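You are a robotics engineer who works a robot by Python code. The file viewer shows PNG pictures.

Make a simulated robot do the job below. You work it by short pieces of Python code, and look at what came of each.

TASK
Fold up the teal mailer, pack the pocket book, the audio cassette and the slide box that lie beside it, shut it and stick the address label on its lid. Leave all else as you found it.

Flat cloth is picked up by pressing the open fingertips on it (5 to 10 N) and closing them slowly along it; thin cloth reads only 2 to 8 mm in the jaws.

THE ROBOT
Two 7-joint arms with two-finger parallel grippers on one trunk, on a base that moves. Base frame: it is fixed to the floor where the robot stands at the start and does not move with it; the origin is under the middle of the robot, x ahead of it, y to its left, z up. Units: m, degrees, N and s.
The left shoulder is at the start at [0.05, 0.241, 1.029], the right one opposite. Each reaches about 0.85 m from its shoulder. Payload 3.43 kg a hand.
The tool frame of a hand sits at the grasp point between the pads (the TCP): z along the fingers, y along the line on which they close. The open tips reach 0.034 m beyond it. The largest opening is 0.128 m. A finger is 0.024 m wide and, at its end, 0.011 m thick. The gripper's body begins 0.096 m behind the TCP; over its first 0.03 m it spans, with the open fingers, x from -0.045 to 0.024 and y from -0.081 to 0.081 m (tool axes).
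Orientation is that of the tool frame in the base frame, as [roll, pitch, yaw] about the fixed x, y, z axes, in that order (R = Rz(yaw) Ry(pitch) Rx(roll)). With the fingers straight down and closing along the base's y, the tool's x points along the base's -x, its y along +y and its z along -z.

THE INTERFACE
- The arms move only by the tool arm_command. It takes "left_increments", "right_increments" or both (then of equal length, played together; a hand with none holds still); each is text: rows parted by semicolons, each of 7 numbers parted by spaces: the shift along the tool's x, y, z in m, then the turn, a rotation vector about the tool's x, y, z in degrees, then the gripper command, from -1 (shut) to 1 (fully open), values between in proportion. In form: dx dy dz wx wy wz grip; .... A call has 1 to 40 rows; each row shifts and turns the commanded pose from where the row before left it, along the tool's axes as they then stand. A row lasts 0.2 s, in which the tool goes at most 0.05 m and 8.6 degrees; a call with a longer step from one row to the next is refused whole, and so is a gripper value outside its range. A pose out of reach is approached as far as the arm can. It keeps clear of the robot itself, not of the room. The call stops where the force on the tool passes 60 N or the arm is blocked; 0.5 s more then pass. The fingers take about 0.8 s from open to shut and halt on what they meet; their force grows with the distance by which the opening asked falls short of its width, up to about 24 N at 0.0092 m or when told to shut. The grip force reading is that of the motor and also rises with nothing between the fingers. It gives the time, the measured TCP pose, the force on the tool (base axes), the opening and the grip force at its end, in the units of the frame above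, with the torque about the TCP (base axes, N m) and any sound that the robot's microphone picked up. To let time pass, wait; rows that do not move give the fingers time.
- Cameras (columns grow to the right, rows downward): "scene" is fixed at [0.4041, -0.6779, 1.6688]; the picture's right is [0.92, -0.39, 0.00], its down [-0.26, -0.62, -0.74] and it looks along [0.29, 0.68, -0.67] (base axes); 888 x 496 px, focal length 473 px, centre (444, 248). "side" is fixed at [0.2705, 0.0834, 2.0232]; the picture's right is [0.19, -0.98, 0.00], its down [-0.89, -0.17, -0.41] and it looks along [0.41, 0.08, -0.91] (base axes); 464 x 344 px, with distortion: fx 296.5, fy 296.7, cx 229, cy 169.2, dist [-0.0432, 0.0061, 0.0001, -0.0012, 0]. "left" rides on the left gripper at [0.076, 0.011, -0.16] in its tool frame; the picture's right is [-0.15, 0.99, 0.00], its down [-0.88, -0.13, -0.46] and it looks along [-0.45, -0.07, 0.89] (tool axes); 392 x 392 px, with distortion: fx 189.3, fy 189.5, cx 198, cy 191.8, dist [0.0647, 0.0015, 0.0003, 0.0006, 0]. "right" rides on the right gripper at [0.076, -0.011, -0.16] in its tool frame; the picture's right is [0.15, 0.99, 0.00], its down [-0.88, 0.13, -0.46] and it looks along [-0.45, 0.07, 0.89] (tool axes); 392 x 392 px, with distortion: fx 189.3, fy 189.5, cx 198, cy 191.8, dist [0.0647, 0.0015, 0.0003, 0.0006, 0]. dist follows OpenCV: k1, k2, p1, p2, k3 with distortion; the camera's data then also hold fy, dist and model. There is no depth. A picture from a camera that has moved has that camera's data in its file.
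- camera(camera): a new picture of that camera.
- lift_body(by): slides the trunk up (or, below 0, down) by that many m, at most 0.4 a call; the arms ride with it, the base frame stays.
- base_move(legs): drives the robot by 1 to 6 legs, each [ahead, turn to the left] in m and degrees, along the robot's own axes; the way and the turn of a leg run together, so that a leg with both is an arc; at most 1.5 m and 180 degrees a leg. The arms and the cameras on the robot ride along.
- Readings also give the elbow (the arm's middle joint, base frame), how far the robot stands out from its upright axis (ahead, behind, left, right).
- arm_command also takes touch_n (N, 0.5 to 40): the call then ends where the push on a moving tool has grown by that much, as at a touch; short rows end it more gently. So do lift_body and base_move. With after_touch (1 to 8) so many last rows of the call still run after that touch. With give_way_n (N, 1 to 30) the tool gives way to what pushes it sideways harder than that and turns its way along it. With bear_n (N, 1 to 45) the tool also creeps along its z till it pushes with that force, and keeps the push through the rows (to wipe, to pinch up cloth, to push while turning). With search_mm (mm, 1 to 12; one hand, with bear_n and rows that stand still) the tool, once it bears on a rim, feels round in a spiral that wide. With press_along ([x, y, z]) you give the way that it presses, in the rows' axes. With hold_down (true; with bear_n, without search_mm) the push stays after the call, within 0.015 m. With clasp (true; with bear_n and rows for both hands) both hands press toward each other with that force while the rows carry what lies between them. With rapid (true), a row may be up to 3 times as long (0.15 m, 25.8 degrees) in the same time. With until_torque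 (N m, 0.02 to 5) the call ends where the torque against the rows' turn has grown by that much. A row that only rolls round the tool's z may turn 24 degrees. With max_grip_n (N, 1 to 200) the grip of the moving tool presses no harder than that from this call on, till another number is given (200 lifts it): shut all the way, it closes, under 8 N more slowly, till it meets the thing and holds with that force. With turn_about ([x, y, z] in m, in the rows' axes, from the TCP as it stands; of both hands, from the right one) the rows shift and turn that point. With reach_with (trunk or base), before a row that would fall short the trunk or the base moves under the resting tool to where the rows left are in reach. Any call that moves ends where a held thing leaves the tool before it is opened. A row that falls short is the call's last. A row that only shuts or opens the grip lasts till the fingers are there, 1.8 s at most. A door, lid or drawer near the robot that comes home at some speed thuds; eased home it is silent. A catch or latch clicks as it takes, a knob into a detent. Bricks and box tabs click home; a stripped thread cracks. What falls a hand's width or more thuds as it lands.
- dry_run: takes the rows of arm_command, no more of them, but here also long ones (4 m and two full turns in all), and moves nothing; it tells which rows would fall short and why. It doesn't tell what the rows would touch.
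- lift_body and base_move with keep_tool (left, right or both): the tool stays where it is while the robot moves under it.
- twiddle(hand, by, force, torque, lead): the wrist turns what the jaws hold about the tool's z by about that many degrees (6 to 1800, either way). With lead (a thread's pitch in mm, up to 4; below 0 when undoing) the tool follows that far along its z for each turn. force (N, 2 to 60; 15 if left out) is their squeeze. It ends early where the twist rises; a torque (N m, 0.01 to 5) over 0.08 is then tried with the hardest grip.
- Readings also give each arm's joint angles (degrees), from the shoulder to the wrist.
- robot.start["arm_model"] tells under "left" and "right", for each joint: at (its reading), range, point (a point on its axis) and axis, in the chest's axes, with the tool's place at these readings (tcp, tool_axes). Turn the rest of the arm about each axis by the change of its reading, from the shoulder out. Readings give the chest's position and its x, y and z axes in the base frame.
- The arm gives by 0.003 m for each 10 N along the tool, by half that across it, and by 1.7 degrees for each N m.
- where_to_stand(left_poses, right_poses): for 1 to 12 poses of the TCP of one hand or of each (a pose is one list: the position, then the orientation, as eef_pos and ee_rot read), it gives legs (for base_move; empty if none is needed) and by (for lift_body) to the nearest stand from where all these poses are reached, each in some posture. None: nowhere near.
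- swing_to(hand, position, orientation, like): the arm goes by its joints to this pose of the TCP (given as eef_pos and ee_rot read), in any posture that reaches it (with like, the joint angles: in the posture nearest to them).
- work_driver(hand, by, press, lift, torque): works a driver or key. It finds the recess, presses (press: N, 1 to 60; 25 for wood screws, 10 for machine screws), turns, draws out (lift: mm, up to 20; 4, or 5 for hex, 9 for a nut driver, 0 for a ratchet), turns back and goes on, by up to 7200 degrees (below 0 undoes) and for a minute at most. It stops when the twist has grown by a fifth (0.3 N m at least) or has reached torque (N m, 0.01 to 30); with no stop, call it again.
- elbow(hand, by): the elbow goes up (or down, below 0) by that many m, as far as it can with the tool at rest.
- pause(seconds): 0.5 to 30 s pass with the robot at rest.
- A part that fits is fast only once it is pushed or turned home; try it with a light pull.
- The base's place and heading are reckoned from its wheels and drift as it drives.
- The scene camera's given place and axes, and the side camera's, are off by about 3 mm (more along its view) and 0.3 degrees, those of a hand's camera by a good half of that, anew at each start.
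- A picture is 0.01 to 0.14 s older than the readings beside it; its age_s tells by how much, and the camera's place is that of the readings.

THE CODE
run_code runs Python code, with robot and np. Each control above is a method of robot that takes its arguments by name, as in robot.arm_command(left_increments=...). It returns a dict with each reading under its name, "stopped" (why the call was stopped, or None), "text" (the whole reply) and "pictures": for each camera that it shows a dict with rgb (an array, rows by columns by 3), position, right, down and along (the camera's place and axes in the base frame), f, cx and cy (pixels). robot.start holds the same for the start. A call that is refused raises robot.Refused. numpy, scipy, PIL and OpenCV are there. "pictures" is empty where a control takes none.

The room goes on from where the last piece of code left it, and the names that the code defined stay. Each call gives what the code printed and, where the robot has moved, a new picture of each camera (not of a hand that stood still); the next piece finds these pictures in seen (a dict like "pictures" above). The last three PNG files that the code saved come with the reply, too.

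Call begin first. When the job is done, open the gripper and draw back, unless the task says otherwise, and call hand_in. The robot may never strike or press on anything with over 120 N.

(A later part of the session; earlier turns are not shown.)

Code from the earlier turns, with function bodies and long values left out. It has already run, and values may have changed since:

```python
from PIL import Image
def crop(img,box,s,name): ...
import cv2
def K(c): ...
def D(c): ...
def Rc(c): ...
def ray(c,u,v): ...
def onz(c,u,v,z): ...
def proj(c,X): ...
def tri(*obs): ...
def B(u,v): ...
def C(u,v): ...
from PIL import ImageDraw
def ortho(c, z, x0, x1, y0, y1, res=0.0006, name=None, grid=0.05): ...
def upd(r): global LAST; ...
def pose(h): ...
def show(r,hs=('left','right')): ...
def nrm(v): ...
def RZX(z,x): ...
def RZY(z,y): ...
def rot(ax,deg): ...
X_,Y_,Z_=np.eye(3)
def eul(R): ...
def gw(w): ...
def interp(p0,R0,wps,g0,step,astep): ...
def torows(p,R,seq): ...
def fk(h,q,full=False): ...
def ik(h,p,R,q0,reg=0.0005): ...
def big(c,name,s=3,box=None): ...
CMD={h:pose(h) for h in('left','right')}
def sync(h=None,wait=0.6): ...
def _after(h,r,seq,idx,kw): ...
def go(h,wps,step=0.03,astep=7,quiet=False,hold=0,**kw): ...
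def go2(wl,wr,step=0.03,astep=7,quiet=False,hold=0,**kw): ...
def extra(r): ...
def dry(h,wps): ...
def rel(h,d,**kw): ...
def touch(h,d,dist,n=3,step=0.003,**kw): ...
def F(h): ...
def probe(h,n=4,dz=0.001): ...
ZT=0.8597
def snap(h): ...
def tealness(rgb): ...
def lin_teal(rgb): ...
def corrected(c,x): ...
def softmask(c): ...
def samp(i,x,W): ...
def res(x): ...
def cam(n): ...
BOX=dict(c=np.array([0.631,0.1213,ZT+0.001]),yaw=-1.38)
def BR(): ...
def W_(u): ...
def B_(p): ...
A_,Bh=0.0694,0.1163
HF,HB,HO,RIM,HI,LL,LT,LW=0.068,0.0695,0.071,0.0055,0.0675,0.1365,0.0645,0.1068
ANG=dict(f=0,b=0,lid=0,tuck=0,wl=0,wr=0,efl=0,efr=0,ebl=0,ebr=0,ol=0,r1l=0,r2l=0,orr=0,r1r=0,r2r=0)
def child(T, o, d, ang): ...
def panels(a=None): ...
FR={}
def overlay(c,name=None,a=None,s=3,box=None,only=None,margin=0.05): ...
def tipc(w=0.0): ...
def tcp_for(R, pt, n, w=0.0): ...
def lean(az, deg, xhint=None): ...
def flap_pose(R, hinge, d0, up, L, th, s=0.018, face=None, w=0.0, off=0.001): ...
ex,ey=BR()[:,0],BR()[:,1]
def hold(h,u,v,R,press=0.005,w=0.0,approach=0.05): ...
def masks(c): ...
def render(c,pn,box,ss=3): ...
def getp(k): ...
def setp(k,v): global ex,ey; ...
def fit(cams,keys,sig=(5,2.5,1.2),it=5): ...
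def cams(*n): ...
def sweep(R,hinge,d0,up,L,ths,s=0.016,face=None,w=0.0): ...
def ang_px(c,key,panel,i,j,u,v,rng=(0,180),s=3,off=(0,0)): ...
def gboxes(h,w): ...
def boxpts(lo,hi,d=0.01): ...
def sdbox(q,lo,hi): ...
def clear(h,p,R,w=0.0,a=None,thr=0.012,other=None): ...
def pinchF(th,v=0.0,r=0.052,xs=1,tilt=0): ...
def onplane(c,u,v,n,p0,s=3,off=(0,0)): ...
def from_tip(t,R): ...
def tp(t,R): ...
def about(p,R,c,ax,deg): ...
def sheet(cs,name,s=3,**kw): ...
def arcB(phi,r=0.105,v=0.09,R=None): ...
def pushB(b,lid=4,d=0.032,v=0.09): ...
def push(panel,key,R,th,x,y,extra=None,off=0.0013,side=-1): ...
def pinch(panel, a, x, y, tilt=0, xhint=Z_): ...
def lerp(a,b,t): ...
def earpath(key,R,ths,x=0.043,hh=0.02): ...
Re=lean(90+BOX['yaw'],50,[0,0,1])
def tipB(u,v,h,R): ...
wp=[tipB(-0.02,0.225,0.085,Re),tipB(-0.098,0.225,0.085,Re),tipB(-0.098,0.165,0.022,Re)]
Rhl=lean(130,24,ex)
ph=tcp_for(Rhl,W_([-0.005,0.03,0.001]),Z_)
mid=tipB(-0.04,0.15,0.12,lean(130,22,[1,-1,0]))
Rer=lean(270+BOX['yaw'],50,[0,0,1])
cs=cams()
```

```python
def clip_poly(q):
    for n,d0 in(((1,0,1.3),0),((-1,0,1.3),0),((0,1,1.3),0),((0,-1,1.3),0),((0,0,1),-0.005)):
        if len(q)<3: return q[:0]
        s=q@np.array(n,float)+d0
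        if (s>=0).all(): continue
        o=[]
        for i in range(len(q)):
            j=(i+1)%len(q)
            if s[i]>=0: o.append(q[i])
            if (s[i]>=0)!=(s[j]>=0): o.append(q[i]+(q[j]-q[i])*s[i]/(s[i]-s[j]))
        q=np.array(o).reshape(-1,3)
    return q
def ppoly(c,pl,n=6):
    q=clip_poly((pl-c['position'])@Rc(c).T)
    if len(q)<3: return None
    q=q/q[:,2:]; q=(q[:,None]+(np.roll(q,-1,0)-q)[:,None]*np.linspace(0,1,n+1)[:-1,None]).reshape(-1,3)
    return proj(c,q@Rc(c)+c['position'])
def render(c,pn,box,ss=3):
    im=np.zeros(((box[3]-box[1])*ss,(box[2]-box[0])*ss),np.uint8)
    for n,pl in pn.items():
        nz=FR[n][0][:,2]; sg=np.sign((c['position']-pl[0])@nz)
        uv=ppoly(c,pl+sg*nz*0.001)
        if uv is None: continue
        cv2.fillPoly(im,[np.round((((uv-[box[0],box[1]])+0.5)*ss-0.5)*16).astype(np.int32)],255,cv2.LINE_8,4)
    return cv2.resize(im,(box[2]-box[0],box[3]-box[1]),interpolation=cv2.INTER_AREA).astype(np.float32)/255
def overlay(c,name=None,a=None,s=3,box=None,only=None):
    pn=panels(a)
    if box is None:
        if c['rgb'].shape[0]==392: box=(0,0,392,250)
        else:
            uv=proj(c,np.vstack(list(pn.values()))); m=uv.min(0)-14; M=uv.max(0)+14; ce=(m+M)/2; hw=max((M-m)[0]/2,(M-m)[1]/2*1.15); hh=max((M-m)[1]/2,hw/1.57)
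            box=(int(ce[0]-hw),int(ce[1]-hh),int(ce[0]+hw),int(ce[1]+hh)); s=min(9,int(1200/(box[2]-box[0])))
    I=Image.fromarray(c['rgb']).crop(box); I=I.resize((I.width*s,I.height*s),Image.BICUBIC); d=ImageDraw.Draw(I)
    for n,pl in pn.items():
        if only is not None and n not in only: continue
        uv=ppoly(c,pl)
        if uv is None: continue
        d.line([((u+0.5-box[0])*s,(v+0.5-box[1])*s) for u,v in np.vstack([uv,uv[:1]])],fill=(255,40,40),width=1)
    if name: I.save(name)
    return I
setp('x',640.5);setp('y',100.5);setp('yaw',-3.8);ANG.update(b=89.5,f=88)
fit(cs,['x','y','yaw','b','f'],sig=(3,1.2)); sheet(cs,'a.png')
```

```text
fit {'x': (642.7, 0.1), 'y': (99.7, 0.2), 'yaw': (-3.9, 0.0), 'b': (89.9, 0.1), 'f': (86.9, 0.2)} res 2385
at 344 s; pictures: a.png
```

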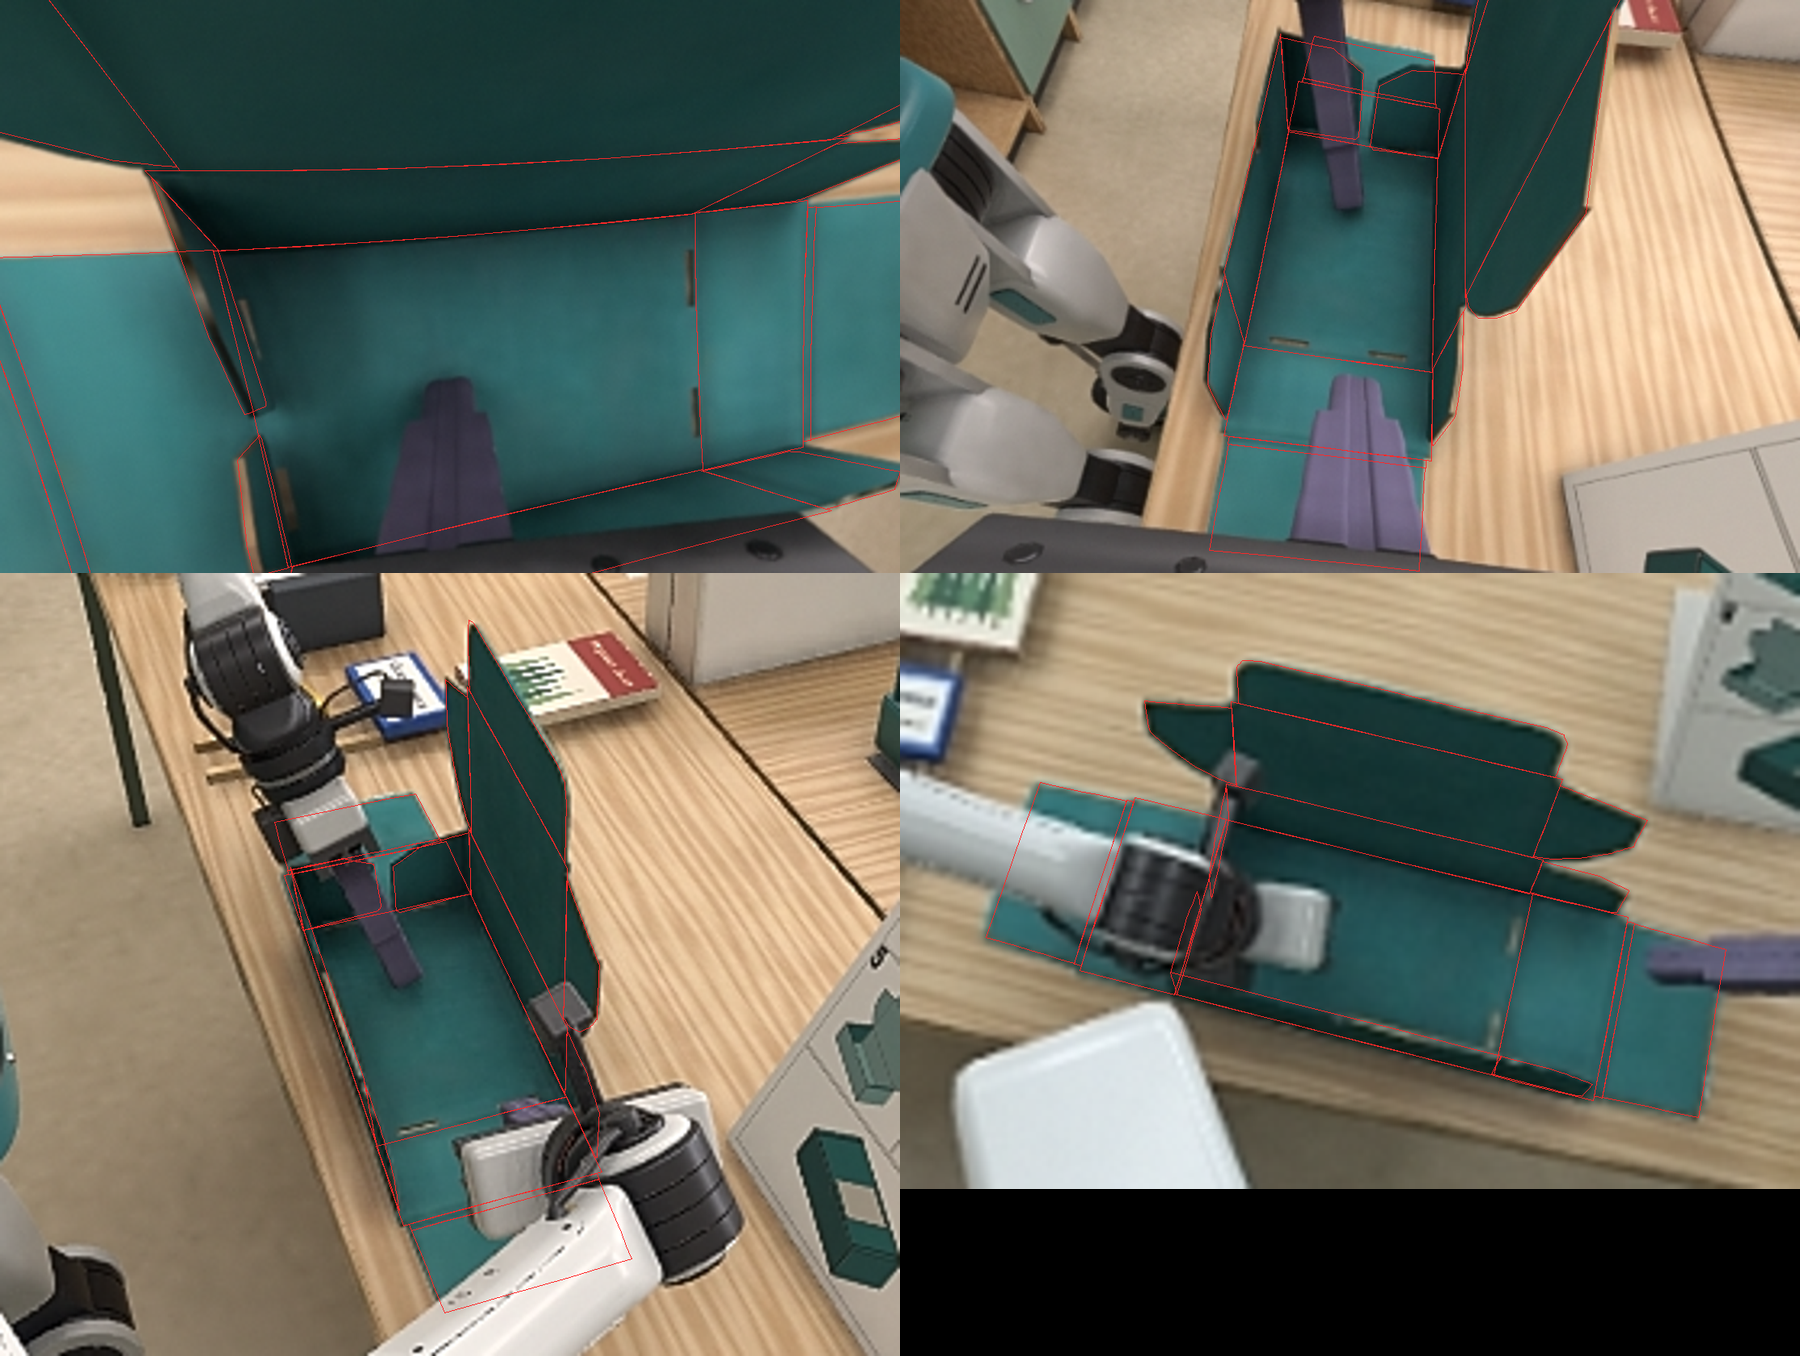

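```python
Rer2=lean(270+BOX['yaw']-14,48,[0,0,1])
wp=[tipB(0.05,-0.225,0.07,Rer2),tipB(0.10,-0.215,0.05,Rer2),tipB(0.10,-0.165,0.022,Rer2)]
for w in wp: print(clear('right',*w,thr=0.035))
for t in(-10,0,30,60,90,120):
    p,R=earpath('ebr',Rer2,[t])[0]; print(t,B_(p+R[:,2]*0.034),clear('right',p,R,0,{'ebr':max(t,0)},thr=0.012,other=(*pose('left'),0)))
dry('right',wp+earpath('ebr',Rer2,[0,60,120]))
```

```text
[]
[]
['ebr/tip-1:15', 'orr/tip-1:22', 'r1r/tip-1:29', 'r2r/tip-1:32', 'table/tip1:14', 'table/tip-1:14']
-10 [ 0.0906 -0.1542  0.02  ] ['ebr/tip-1:4']
0 [ 0.0827 -0.1573  0.02  ] ['ebr/tip-1:-3', 'orr/tip-1:11']
30 [ 0.0596 -0.1583  0.02  ] ['ebr/tip-1:1', 'orr/tip-1:11']
60 [ 0.0391 -0.1478  0.0201] ['ebr/tip-1:1', 'orr/tip-1:11']
90 [ 0.0264 -0.1253  0.0201] ['ebr/tip-1:1', 'orr/tip-1:11']
120 [ 0.0266 -0.1026  0.0201] ['floor/tip1:11', 'ebr/tip1:1', 'orr/tip1:12']
DRY right 6 every row is in reach
at 344 s; pictures: scene, side
```

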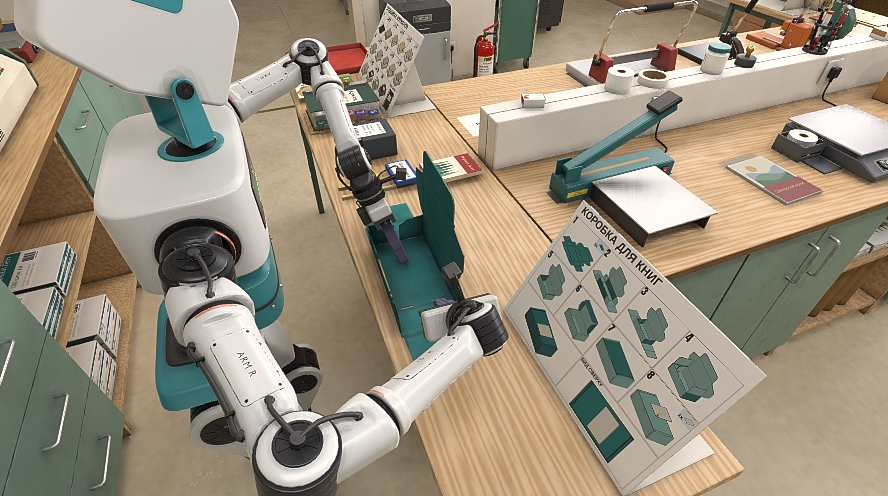

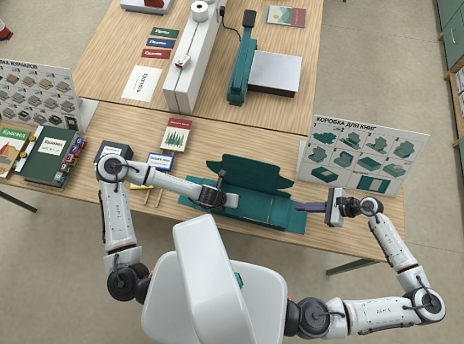

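```python
go('right',wp,quiet=True,hold=1,step=0.02)
go('right',earpath('ebr',Rer2,list(range(-10,111,10))+[119]),step=0.007,hold=2)
robot.pause(seconds=3)
go('right',earpath('ebr',Rer2,range(110,69,-10))+[tipB(0.02,-0.18,0.06,Rer)],step=0.01,hold=1,quiet=True)
ANG['ebr']=90; overlay(cam('right'),'b.png')
wp=[tipB(-0.02,-0.225,0.085,Rer),tipB(-0.098,-0.225,0.085,Rer),tipB(-0.098,-0.165,0.022,Rer)]
r=dry('right',wp+earpath('efr',Rer,[0,60,120]))
if 'every' in r['text']:
    go('right',wp,quiet=True,hold=1,step=0.02)
    go('right',earpath('efr',Rer,list(range(-10,111,10))+[119]),step=0.007,hold=2)
    robot.pause(seconds=3)
    go('right',earpath('efr',Rer,range(110,69,-10))+[tipB(-0.01,-0.17,0.07,Rer),tipB(-0.01,-0.18,0.11,lean(267,20,[0,1,1]))],step=0.01,hold=2,quiet=True)
    ANG['efr']=90; cs=cams(); sheet(cs[:2],'a.png')
```

```text
right [0.6551, -0.0298, 0.9031] [-179.6, -48.0, 71.6] F [0.3, -2.3, -0.2] T [-0.02, 0.0, -0.05] w 0.0001 ff 18.9 q [81.9, 66.8, -104.5, 114.7, -68.8, 30.2, -44.6]
DRY right 6 every row is in reach
right [0.6057, -0.0287, 0.9055] [-179.9, -50.0, 86.2] F [0.4, -1.3, 0.9] T [0.01, 0.03, 0.03] w 0.0001 ff 18.8 q [76.3, 69.2, -99.6, 114.8, -56.0, 39.5, -67.6]
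at 374 s; pictures: scene, right, side, b.png, a.png
```

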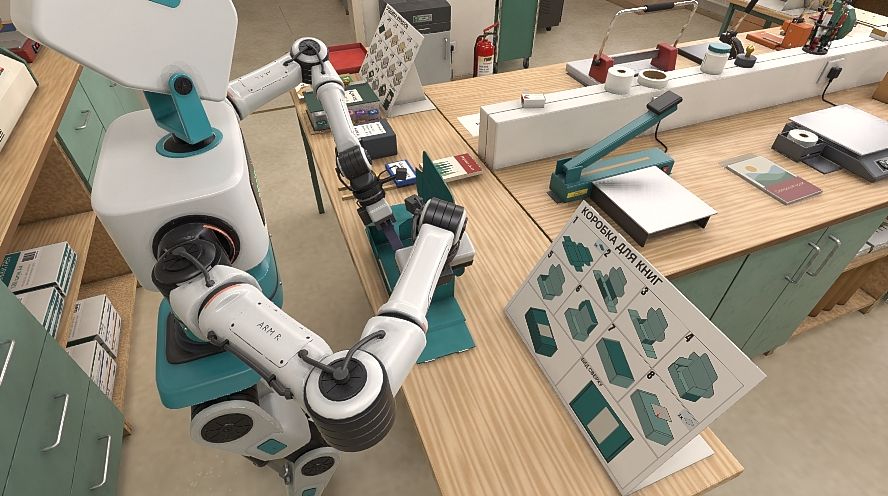

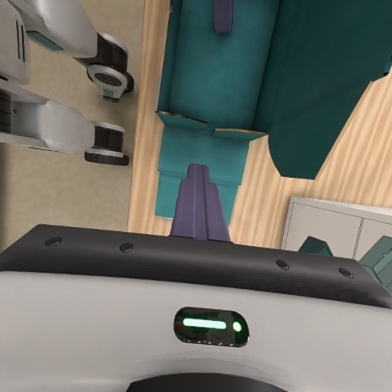

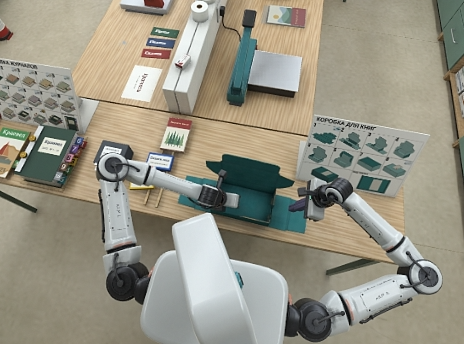

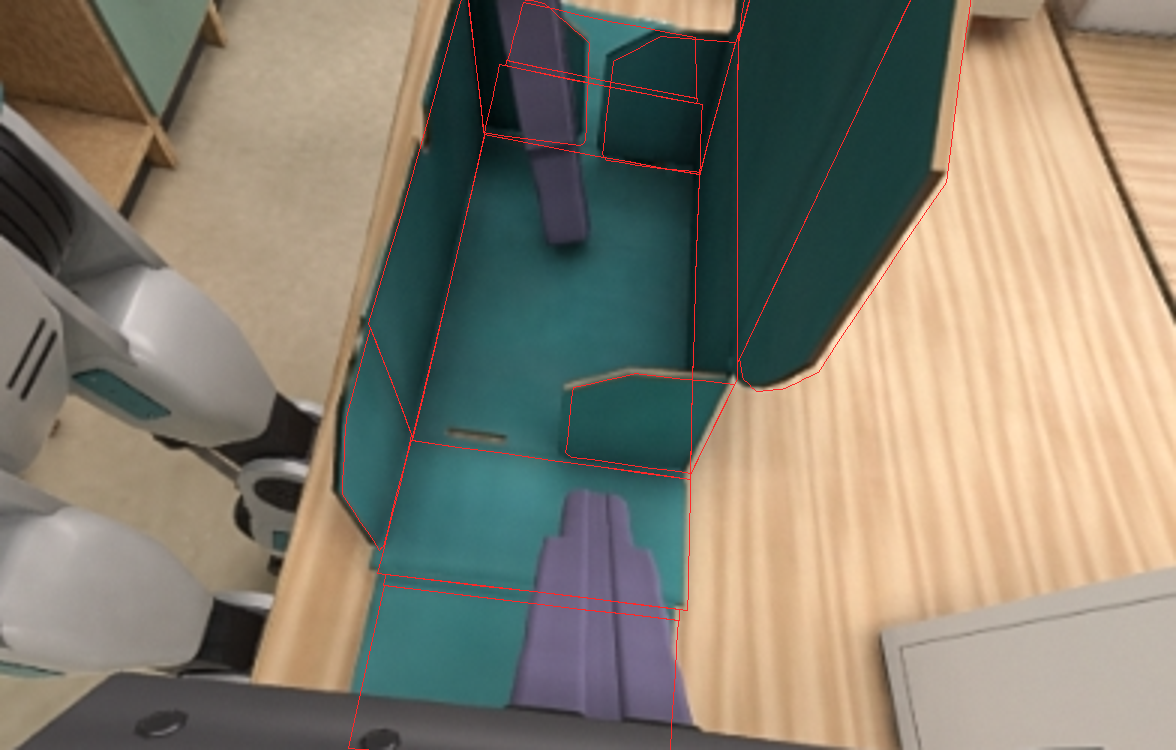

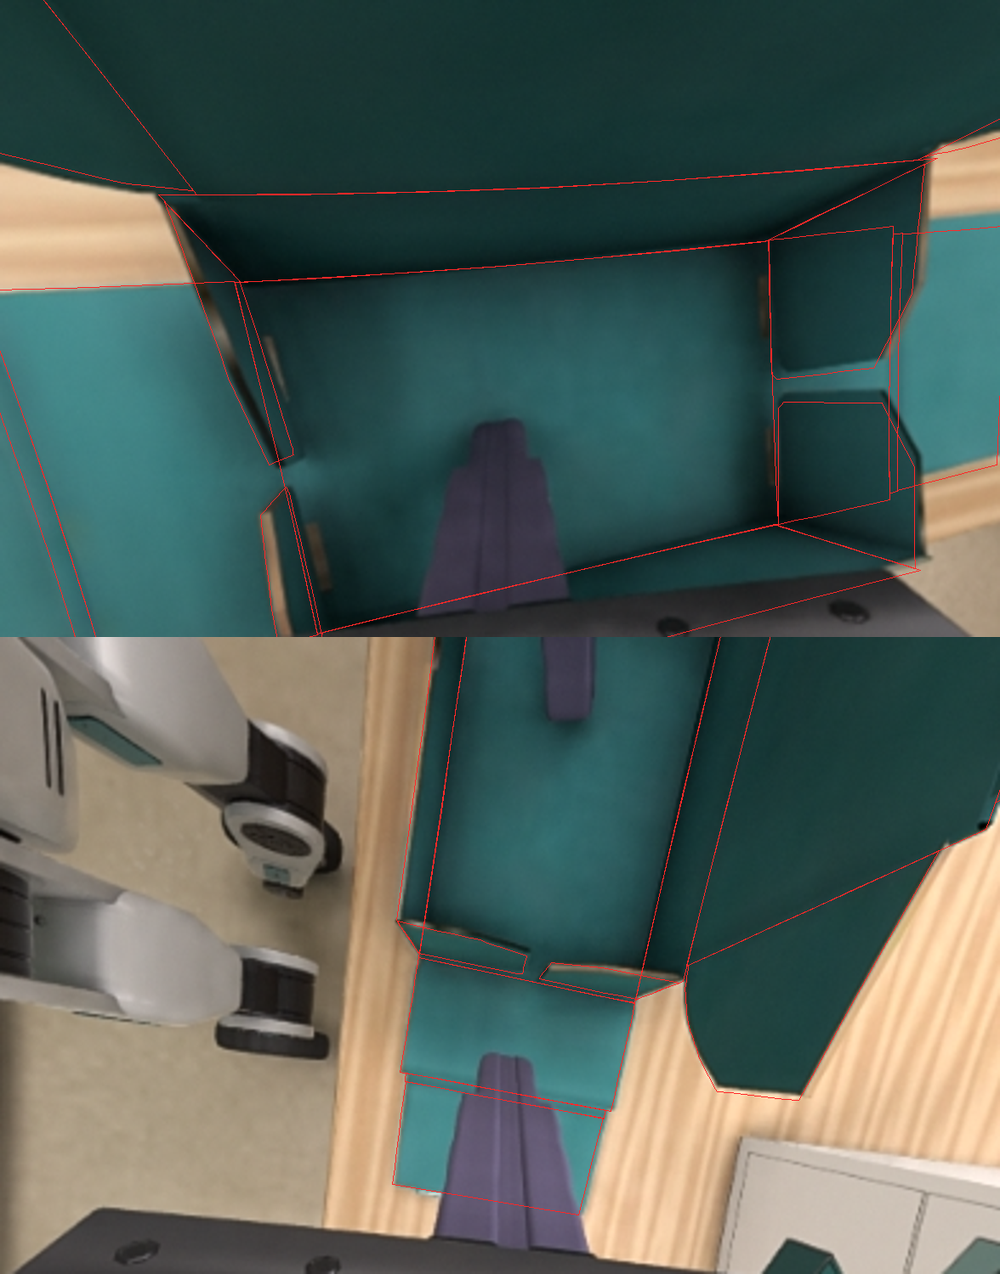

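```python
fit(cs,['x','y','yaw','b','f'],sig=(2,1.2))
Rv=RZX([0,0,-1],ey)
go('right',[tipB(0,-0.283,0.04,Rv),tipB(0,-0.283,0.004,Rv)],quiet=True,hold=2,step=0.02)
touch('right',-Z_,0.012,2,0.001)
ztip=pose('right')[0][2]; print('tip z',ztip-0.034-ZT)
rel('right',[0,0,0.0008],hold=3)
overlay(cam('right'),'a.png')
touch('right',ey,0.016,2.0,0.001)
print(B_(pose('right')[0]))
```

```text
fit {'x': (643.5, 0.1), 'y': (99.6, 0.1), 'yaw': (-3.5, 0.0), 'b': (90.1, 0.1), 'f': (86.7, 0.2)} res 1517
right [0.6276, -0.1829, 0.8928] [-179.8, 0.1, 86.7] F [-1.0, -0.4, 0.8] T [0.0, 0.04, -0.01] w 0.0001 ff 18.7 q [89.8, 63.8, -102.2, 113.2, -94.9, 78.9, -36.8]
STOPPED stopped in row 6 (right hand): the force on the tool changed by as much as was asked; the commanded pose now lies on the row's line, as far along as the tool got
tip z -0.0009000000000000119
right [0.6275, -0.1828, 0.893] [-179.9, 0.1, 86.7] F [-0.2, 0.8, -0.5] T [-0.03, 0.01, -0.01] w 0.0001 ff 18.7 q [89.8, 63.9, -102.1, 113.3, -95.0, 78.9, -36.7]
right [0.6273, -0.1712, 0.8955] [-179.8, 0.1, 86.7] F [0.0, -1.1, 0.0] T [-0.03, 0.0, 0.03] w 0.0001 ff 18.6 q [89.6, 62.3, -101.8, 113.7, -95.0, 79.2, -34.8]
STOPPED stopped in row 14 (right hand): the force on the tool changed by as much as was asked; the commanded pose now lies on the row's line, as far along as the tool got
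[ 0.0002 -0.2713  0.0348]
at 382 s; pictures: scene, right, side, a.png
```

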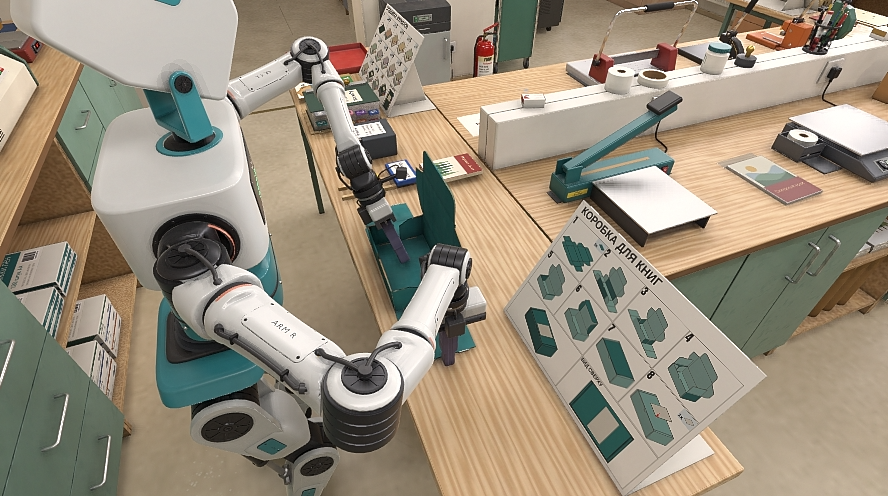

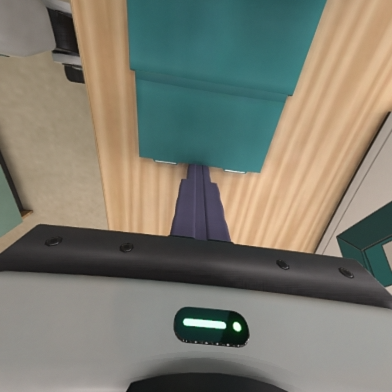

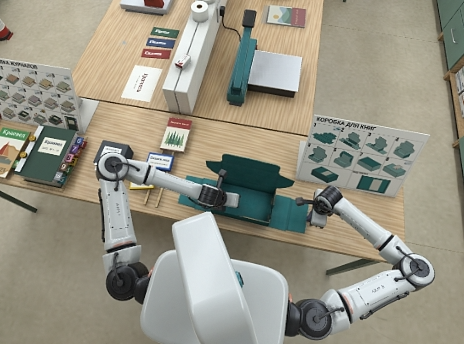

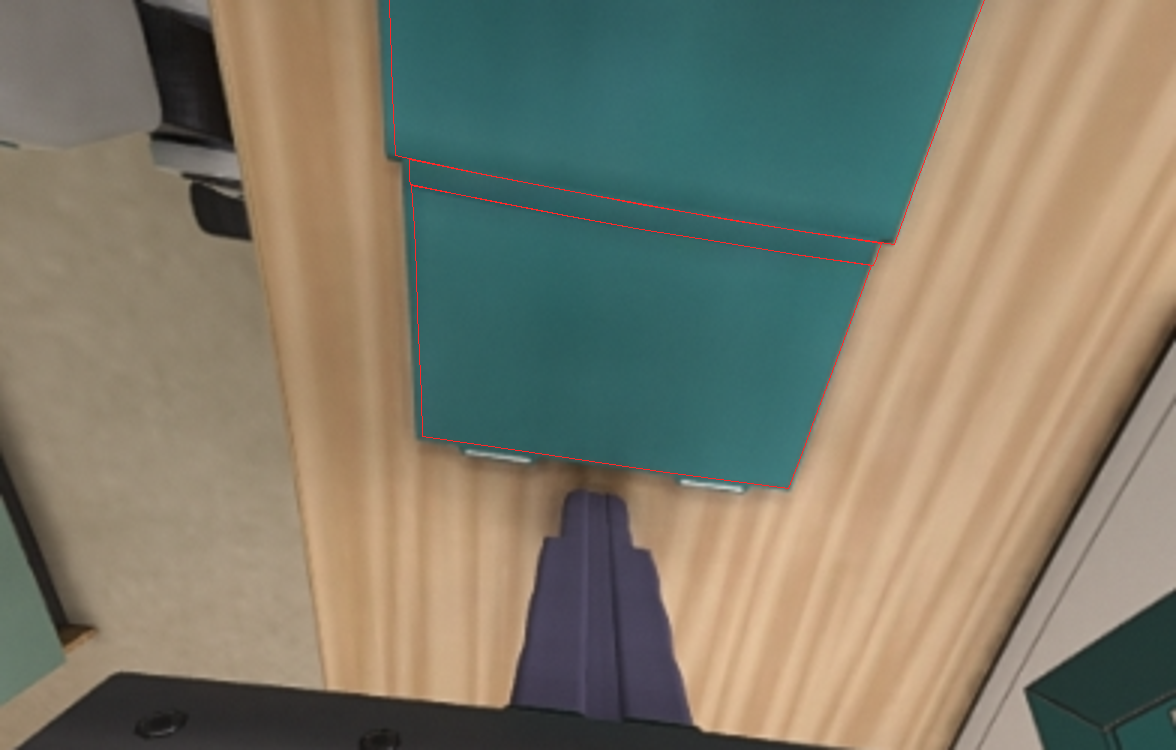

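```python
rel('right',-ey*0.002,quiet=True,hold=1); rel('right',[0,0,-0.003],hold=2,step=0.001)
for i in range(6):
    rel('right',ey*0.0008,quiet=True,hold=3); print(B_(pose('right')[0]),F('right'))
    if F('right')[1]<-2.5: break
p0,R0=CMD['right']
go('right',[(p0+Z_*h+ey*(h*h/(2*0.115)),R0) for h in(0.003,0.006,0.009,0.012,0.015,0.018)],step=0.003,hold=3)
sheet([cam('right'),cam('scene')],'a.png')
```

```text
right [0.6268, -0.1728, 0.8947] [-179.9, 0.1, 86.6] F [-1.2, 0.3, 5.1] T [0.01, -0.01, 0.02] w 0.0001 ff 18.8 q [89.4, 62.4, -101.7, 113.5, -95.2, 79.0, -35.2]
[-0.0002 -0.2729  0.034 ] [-0.8 -0.9  4.2]
[-0.0003 -0.2728  0.034 ] [-1.2 -2.8  7.1]
right [0.6282, -0.1712, 0.9102] [-179.8, 0.2, 86.7] F [0.3, -0.2, 0.7] T [0.0, 0.0, 0.01] w 0.0001 ff 18.9 q [90.8, 62.5, -100.5, 114.2, -93.6, 81.2, -34.9]
at 389 s; pictures: scene, right, side, a.png
```

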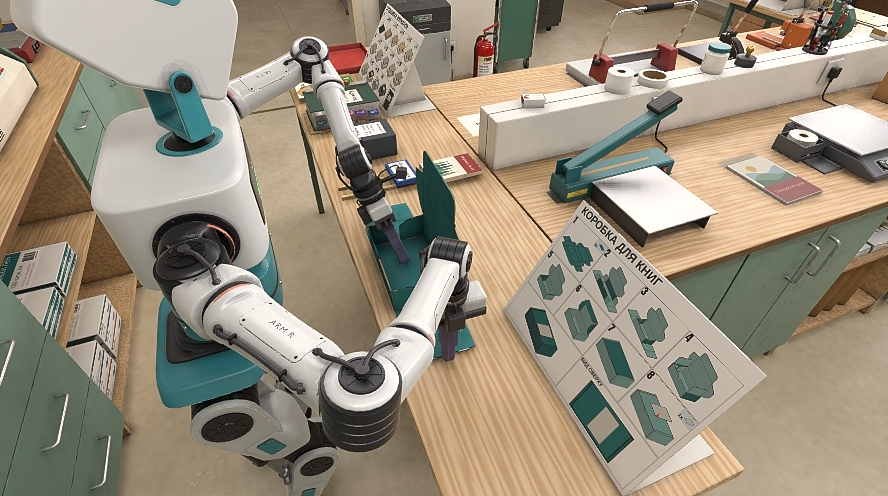

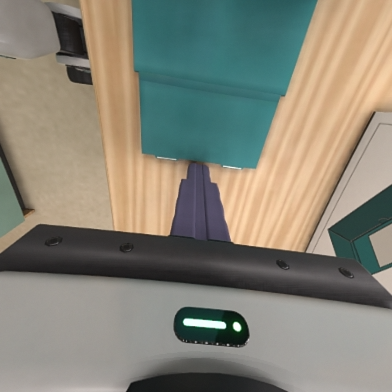

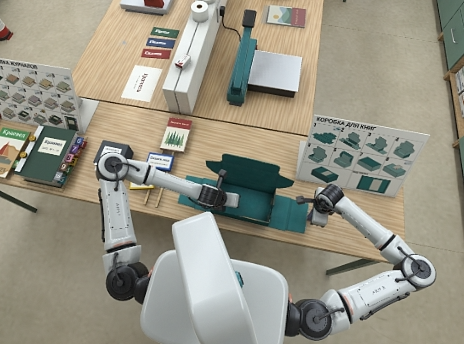

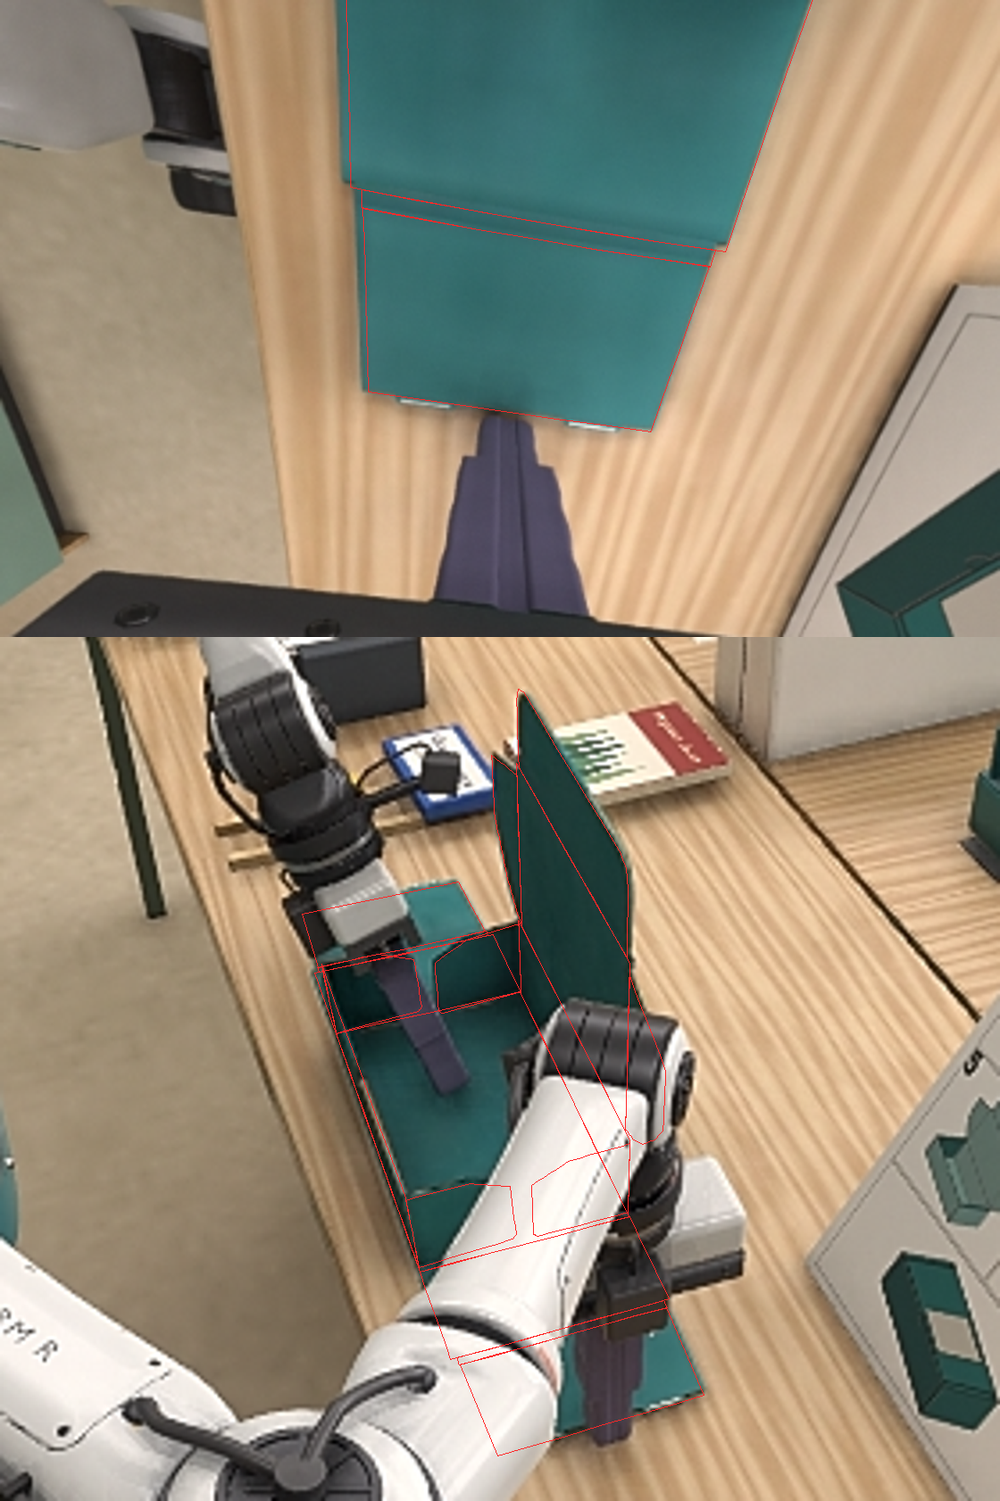

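```python
def Rside(s,ln,fw=16): return rot(ex,-s*ln)@rot(ey,-fw)@RZX([0,0,-1],ex)
def sang(s,t0,tr): return {('ol' if s>0 else 'orr'):t0,('r1l' if s>0 else 'r1r'):tr/2,('r2l' if s>0 else 'r2r'):tr/2}
def settle(s,t0,tr,R,w=0.0,x=0.05,u=0.0):
    # the inner finger's tip just touching the inner wall's outside
    k='r2l' if s>0 else 'r2r'; pl=panels(sang(s,t0,tr))[k]; Rl,tl=FR[k]; n=-Rl[:,2]
    g=np.stack(np.meshgrid(np.linspace(0,HI,69),np.linspace(-0.03,0.03,31)),-1).reshape(-1,2); pts=tl+g[:,:1]*Rl[:,0]+g[:,1:]*Rl[:,1]+n*0.0013
    kf=1 if (R[:,1]@ey)*s<0 else -1     # finger on the box's inner side
    G=gboxes('left',w); bx=[G[f'tip{kf}'],G[f'fin{kf}']]+([G[f'tip{-kf}']] if w<0.005 else [])
    p=tl+Rl[:,0]*x+ex*u-R@np.array([0,kf*(w/2+0.0055),0.034]); d=0.06
    for i in range(60):
        q=(pts-(p+n*d))@R; m=min(sdbox(q,*b).min() for b in bx)
        if m<0.0002: break
        d-=m*0.9
    return p+n*d,R,gw(w)
PH1=[(9,5,45),(15,10,45),(22,16,45),(30,22,45),(38,27,45),(46,32,45),(54,37,43),(62,42,39),(70,47,33),(77,52,27),(83,57,21),(88,63,16),(89,70,12),(89,76,12)]
pL,RL=pinchF(88,v=0.06,r=0.05,xs=-1,tilt=0); nF=RL[:,1]
def pinchFront(s,v=0.06,tilt=25,th=None):
    # the holding hand is on side s; its wrist leans outward in the wall's plane
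    panels(dict(f=th or ANG['f'])); Rl,tl=FR['f']; d=Rl[:,0]; z=-(d*np.cos(np.radians(tilt))+s*ey*np.sin(np.radians(tilt)))
    R=RZX(z,-s*ey); return tp(tl+d*0.022+s*ey*v,R)
pL,RL=pinchFront(1); print(clear('left',pL,RL,0.025,thr=0.012))
for t0,tr,ln in PH1:
    p,R,g=settle(-1,t0,tr,Rside(-1,ln)); print(t0,tr,B_(p+R[:,2]*0.034),clear('right',p,R,0,sang(-1,t0,tr),thr=0.012,other=(pL,RL,0)))
```

```text
[]
9 5 [-0.     -0.2487  0.0025] ['r2r/tip-1:1', 'table/tip1:-7', 'table/tip-1:1']
15 10 [-0.     -0.245   0.0252] ['r2r/tip-1:1']
22 16 [-0.     -0.2358  0.0491] ['r2r/tip-1:1']
30 22 [-0.     -0.2222  0.0702] ['r2r/tip-1:1']
38 27 [-0.     -0.2075  0.0863] ['r2r/tip-1:2']
46 32 [-0.     -0.1899  0.0994] ['r2r/tip-1:2']
54 37 [ 0.     -0.1701  0.1091] ['r2r/tip-1:1']
62 42 [ 0.     -0.1492  0.1149] ['r2r/tip-1:1']
70 47 [-0.     -0.1279  0.1167] ['r2r/tip-1:1']
77 52 [-0.     -0.1092  0.1148] ['r2r/tip-1:1']
83 57 [-0.     -0.0934  0.1101] ['r2r/tip-1:1']
88 63 [-0.     -0.0802  0.1032] ['r2r/tip-1:1']
89 70 [ 0.    -0.075  0.097] ['r2r/tip-1:1']
89 76 [ 0.     -0.0725  0.0915] ['r2r/tip-1:1']
at 389 s; pictures: none, as the robot has not moved
```

```python
R45=Rside(-1,45)
rel('left',[0,0,0.015],step=0.005,quiet=True); sync('left',0.5)
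pl0,Rl0=CMD['left']
wl=[(pl0+[-0.01,0.015,0.085],Rl0),(pL-RL[:,2]*0.075+[0,0,0.01],rot(Z_,45)@RL,gw(0.03)),(pL-RL[:,2]*0.07,RL)]
for w in wl: print(clear('left',w[0],w[1],0.03,thr=0.015))
r=dry('left',wl+[(pL,RL)])
wr=[tipB(0,-0.30,0.05,Rv),tipB(-0.01,-0.31,0.05,rot(Z_,45)@Rside(-1,20)),tipB(0,-0.29,0.04,R45)]
for w in wr: print(clear('right',*w,thr=0.02))
r2=dry('right',wr+[settle(-1,t0,tr,Rside(-1,ln)) for t0,tr,ln in PH1[1::3]])
if 'every' in r['text'] and 'every' in r2['text']:
    go('right',wr,quiet=True); go('left',wl,quiet=True,hold=2)
    cs=cams(); fit(cs,['x','y','yaw','b','f'],sig=(2,1.2)); sheet(cs,'a.png')
```

```text
[]
[]
[]
DRY left 6 every row is in reach
[]
[]
[]
DRY right 12 every row is in reach
fit {'x': (645.2, 0.1), 'y': (101.2, 0.2), 'yaw': (-3.5, 0.1), 'b': (90.1, 0.1), 'f': (88.2, 0.5)} res 1860
at 399 s; pictures: scene, right, left, side, a.png
```

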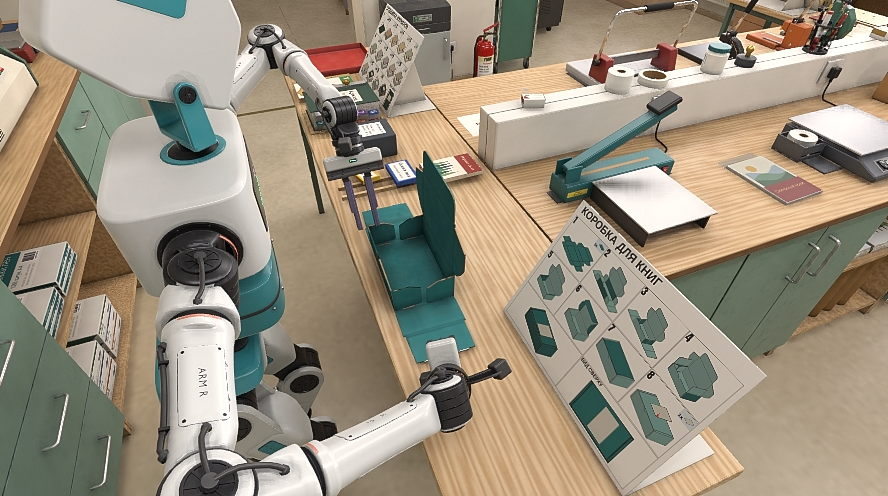

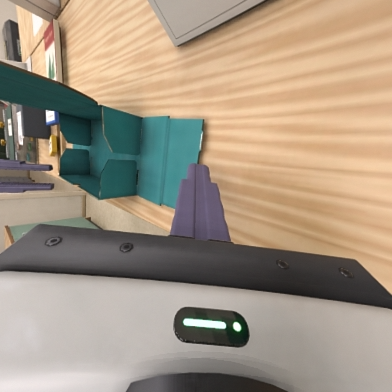

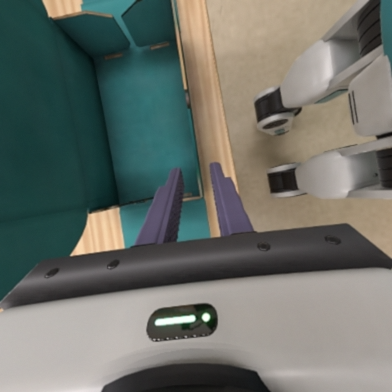

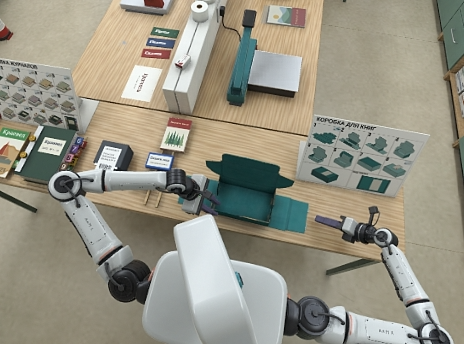

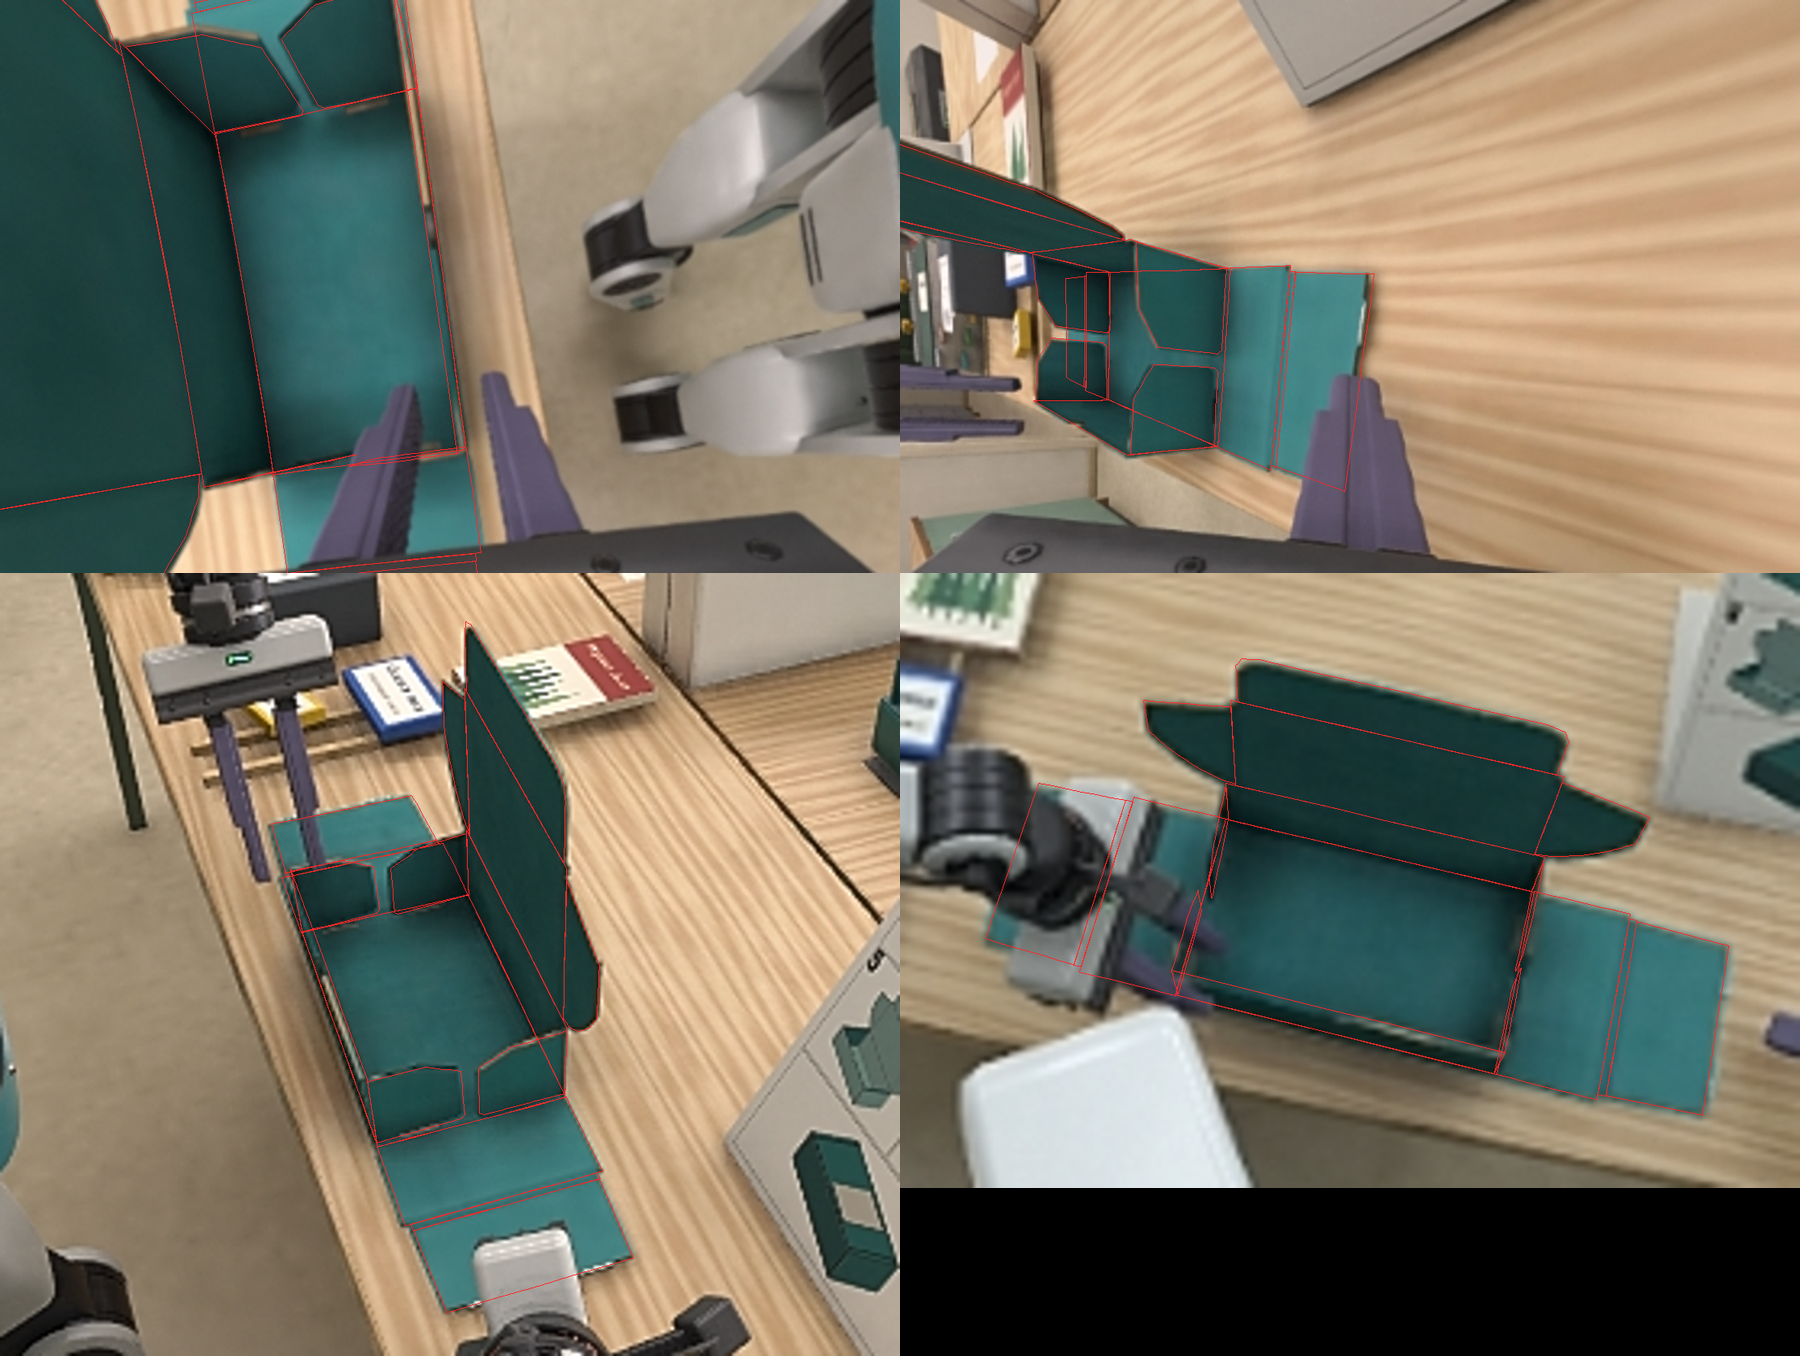

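```python
pL,RL=pinchFront(1,th=88.5)
go('left',[(pL,RL)],step=0.015,quiet=True,hold=2); go('left',[(pL,RL,-1)],hold=4)
p,R=about(pL,RL,W_([0,Bh,0]),ex,-8.5)
go('left',[(p,R)],step=0.005,astep=2,hold=3)
R45=Rside(-1,45)
go('right',[tipB(0,-0.285,0.014,R45)],step=0.01,hold=2)
c=cam('right'); big(c,'a.png',3,(0,0,392,240))
```

```text
left [0.5803, 0.1794, 0.9147] [-178.5, -24.9, -94.4] F [-0.3, 0.6, 0.1] T [0.01, -0.04, 0.02] w 0.0028 ff 24.2 q [105.1, 41.9, -117.5, 123.4, -82.9, 45.3, -19.1]
left [0.5793, 0.1887, 0.9204] [-178.2, -33.2, -94.4] F [0.2, -0.1, 0.3] T [0.19, -0.02, 0.02] w 0.0028 ff 23.7 q [102.6, 49.8, -116.9, 124.3, -77.9, 40.4, -29.5]
right [0.6159, -0.2062, 0.8975] [-133.7, -11.1, -15.1] F [0.0, 0.4, -0.3] T [0.0, 0.02, -0.04] w 0.0001 ff 18.9 q [74.0, 92.6, -97.5, 110.3, -47.4, 42.7, -1.2]
at 405 s; pictures: scene, right, left, side, a.png
```

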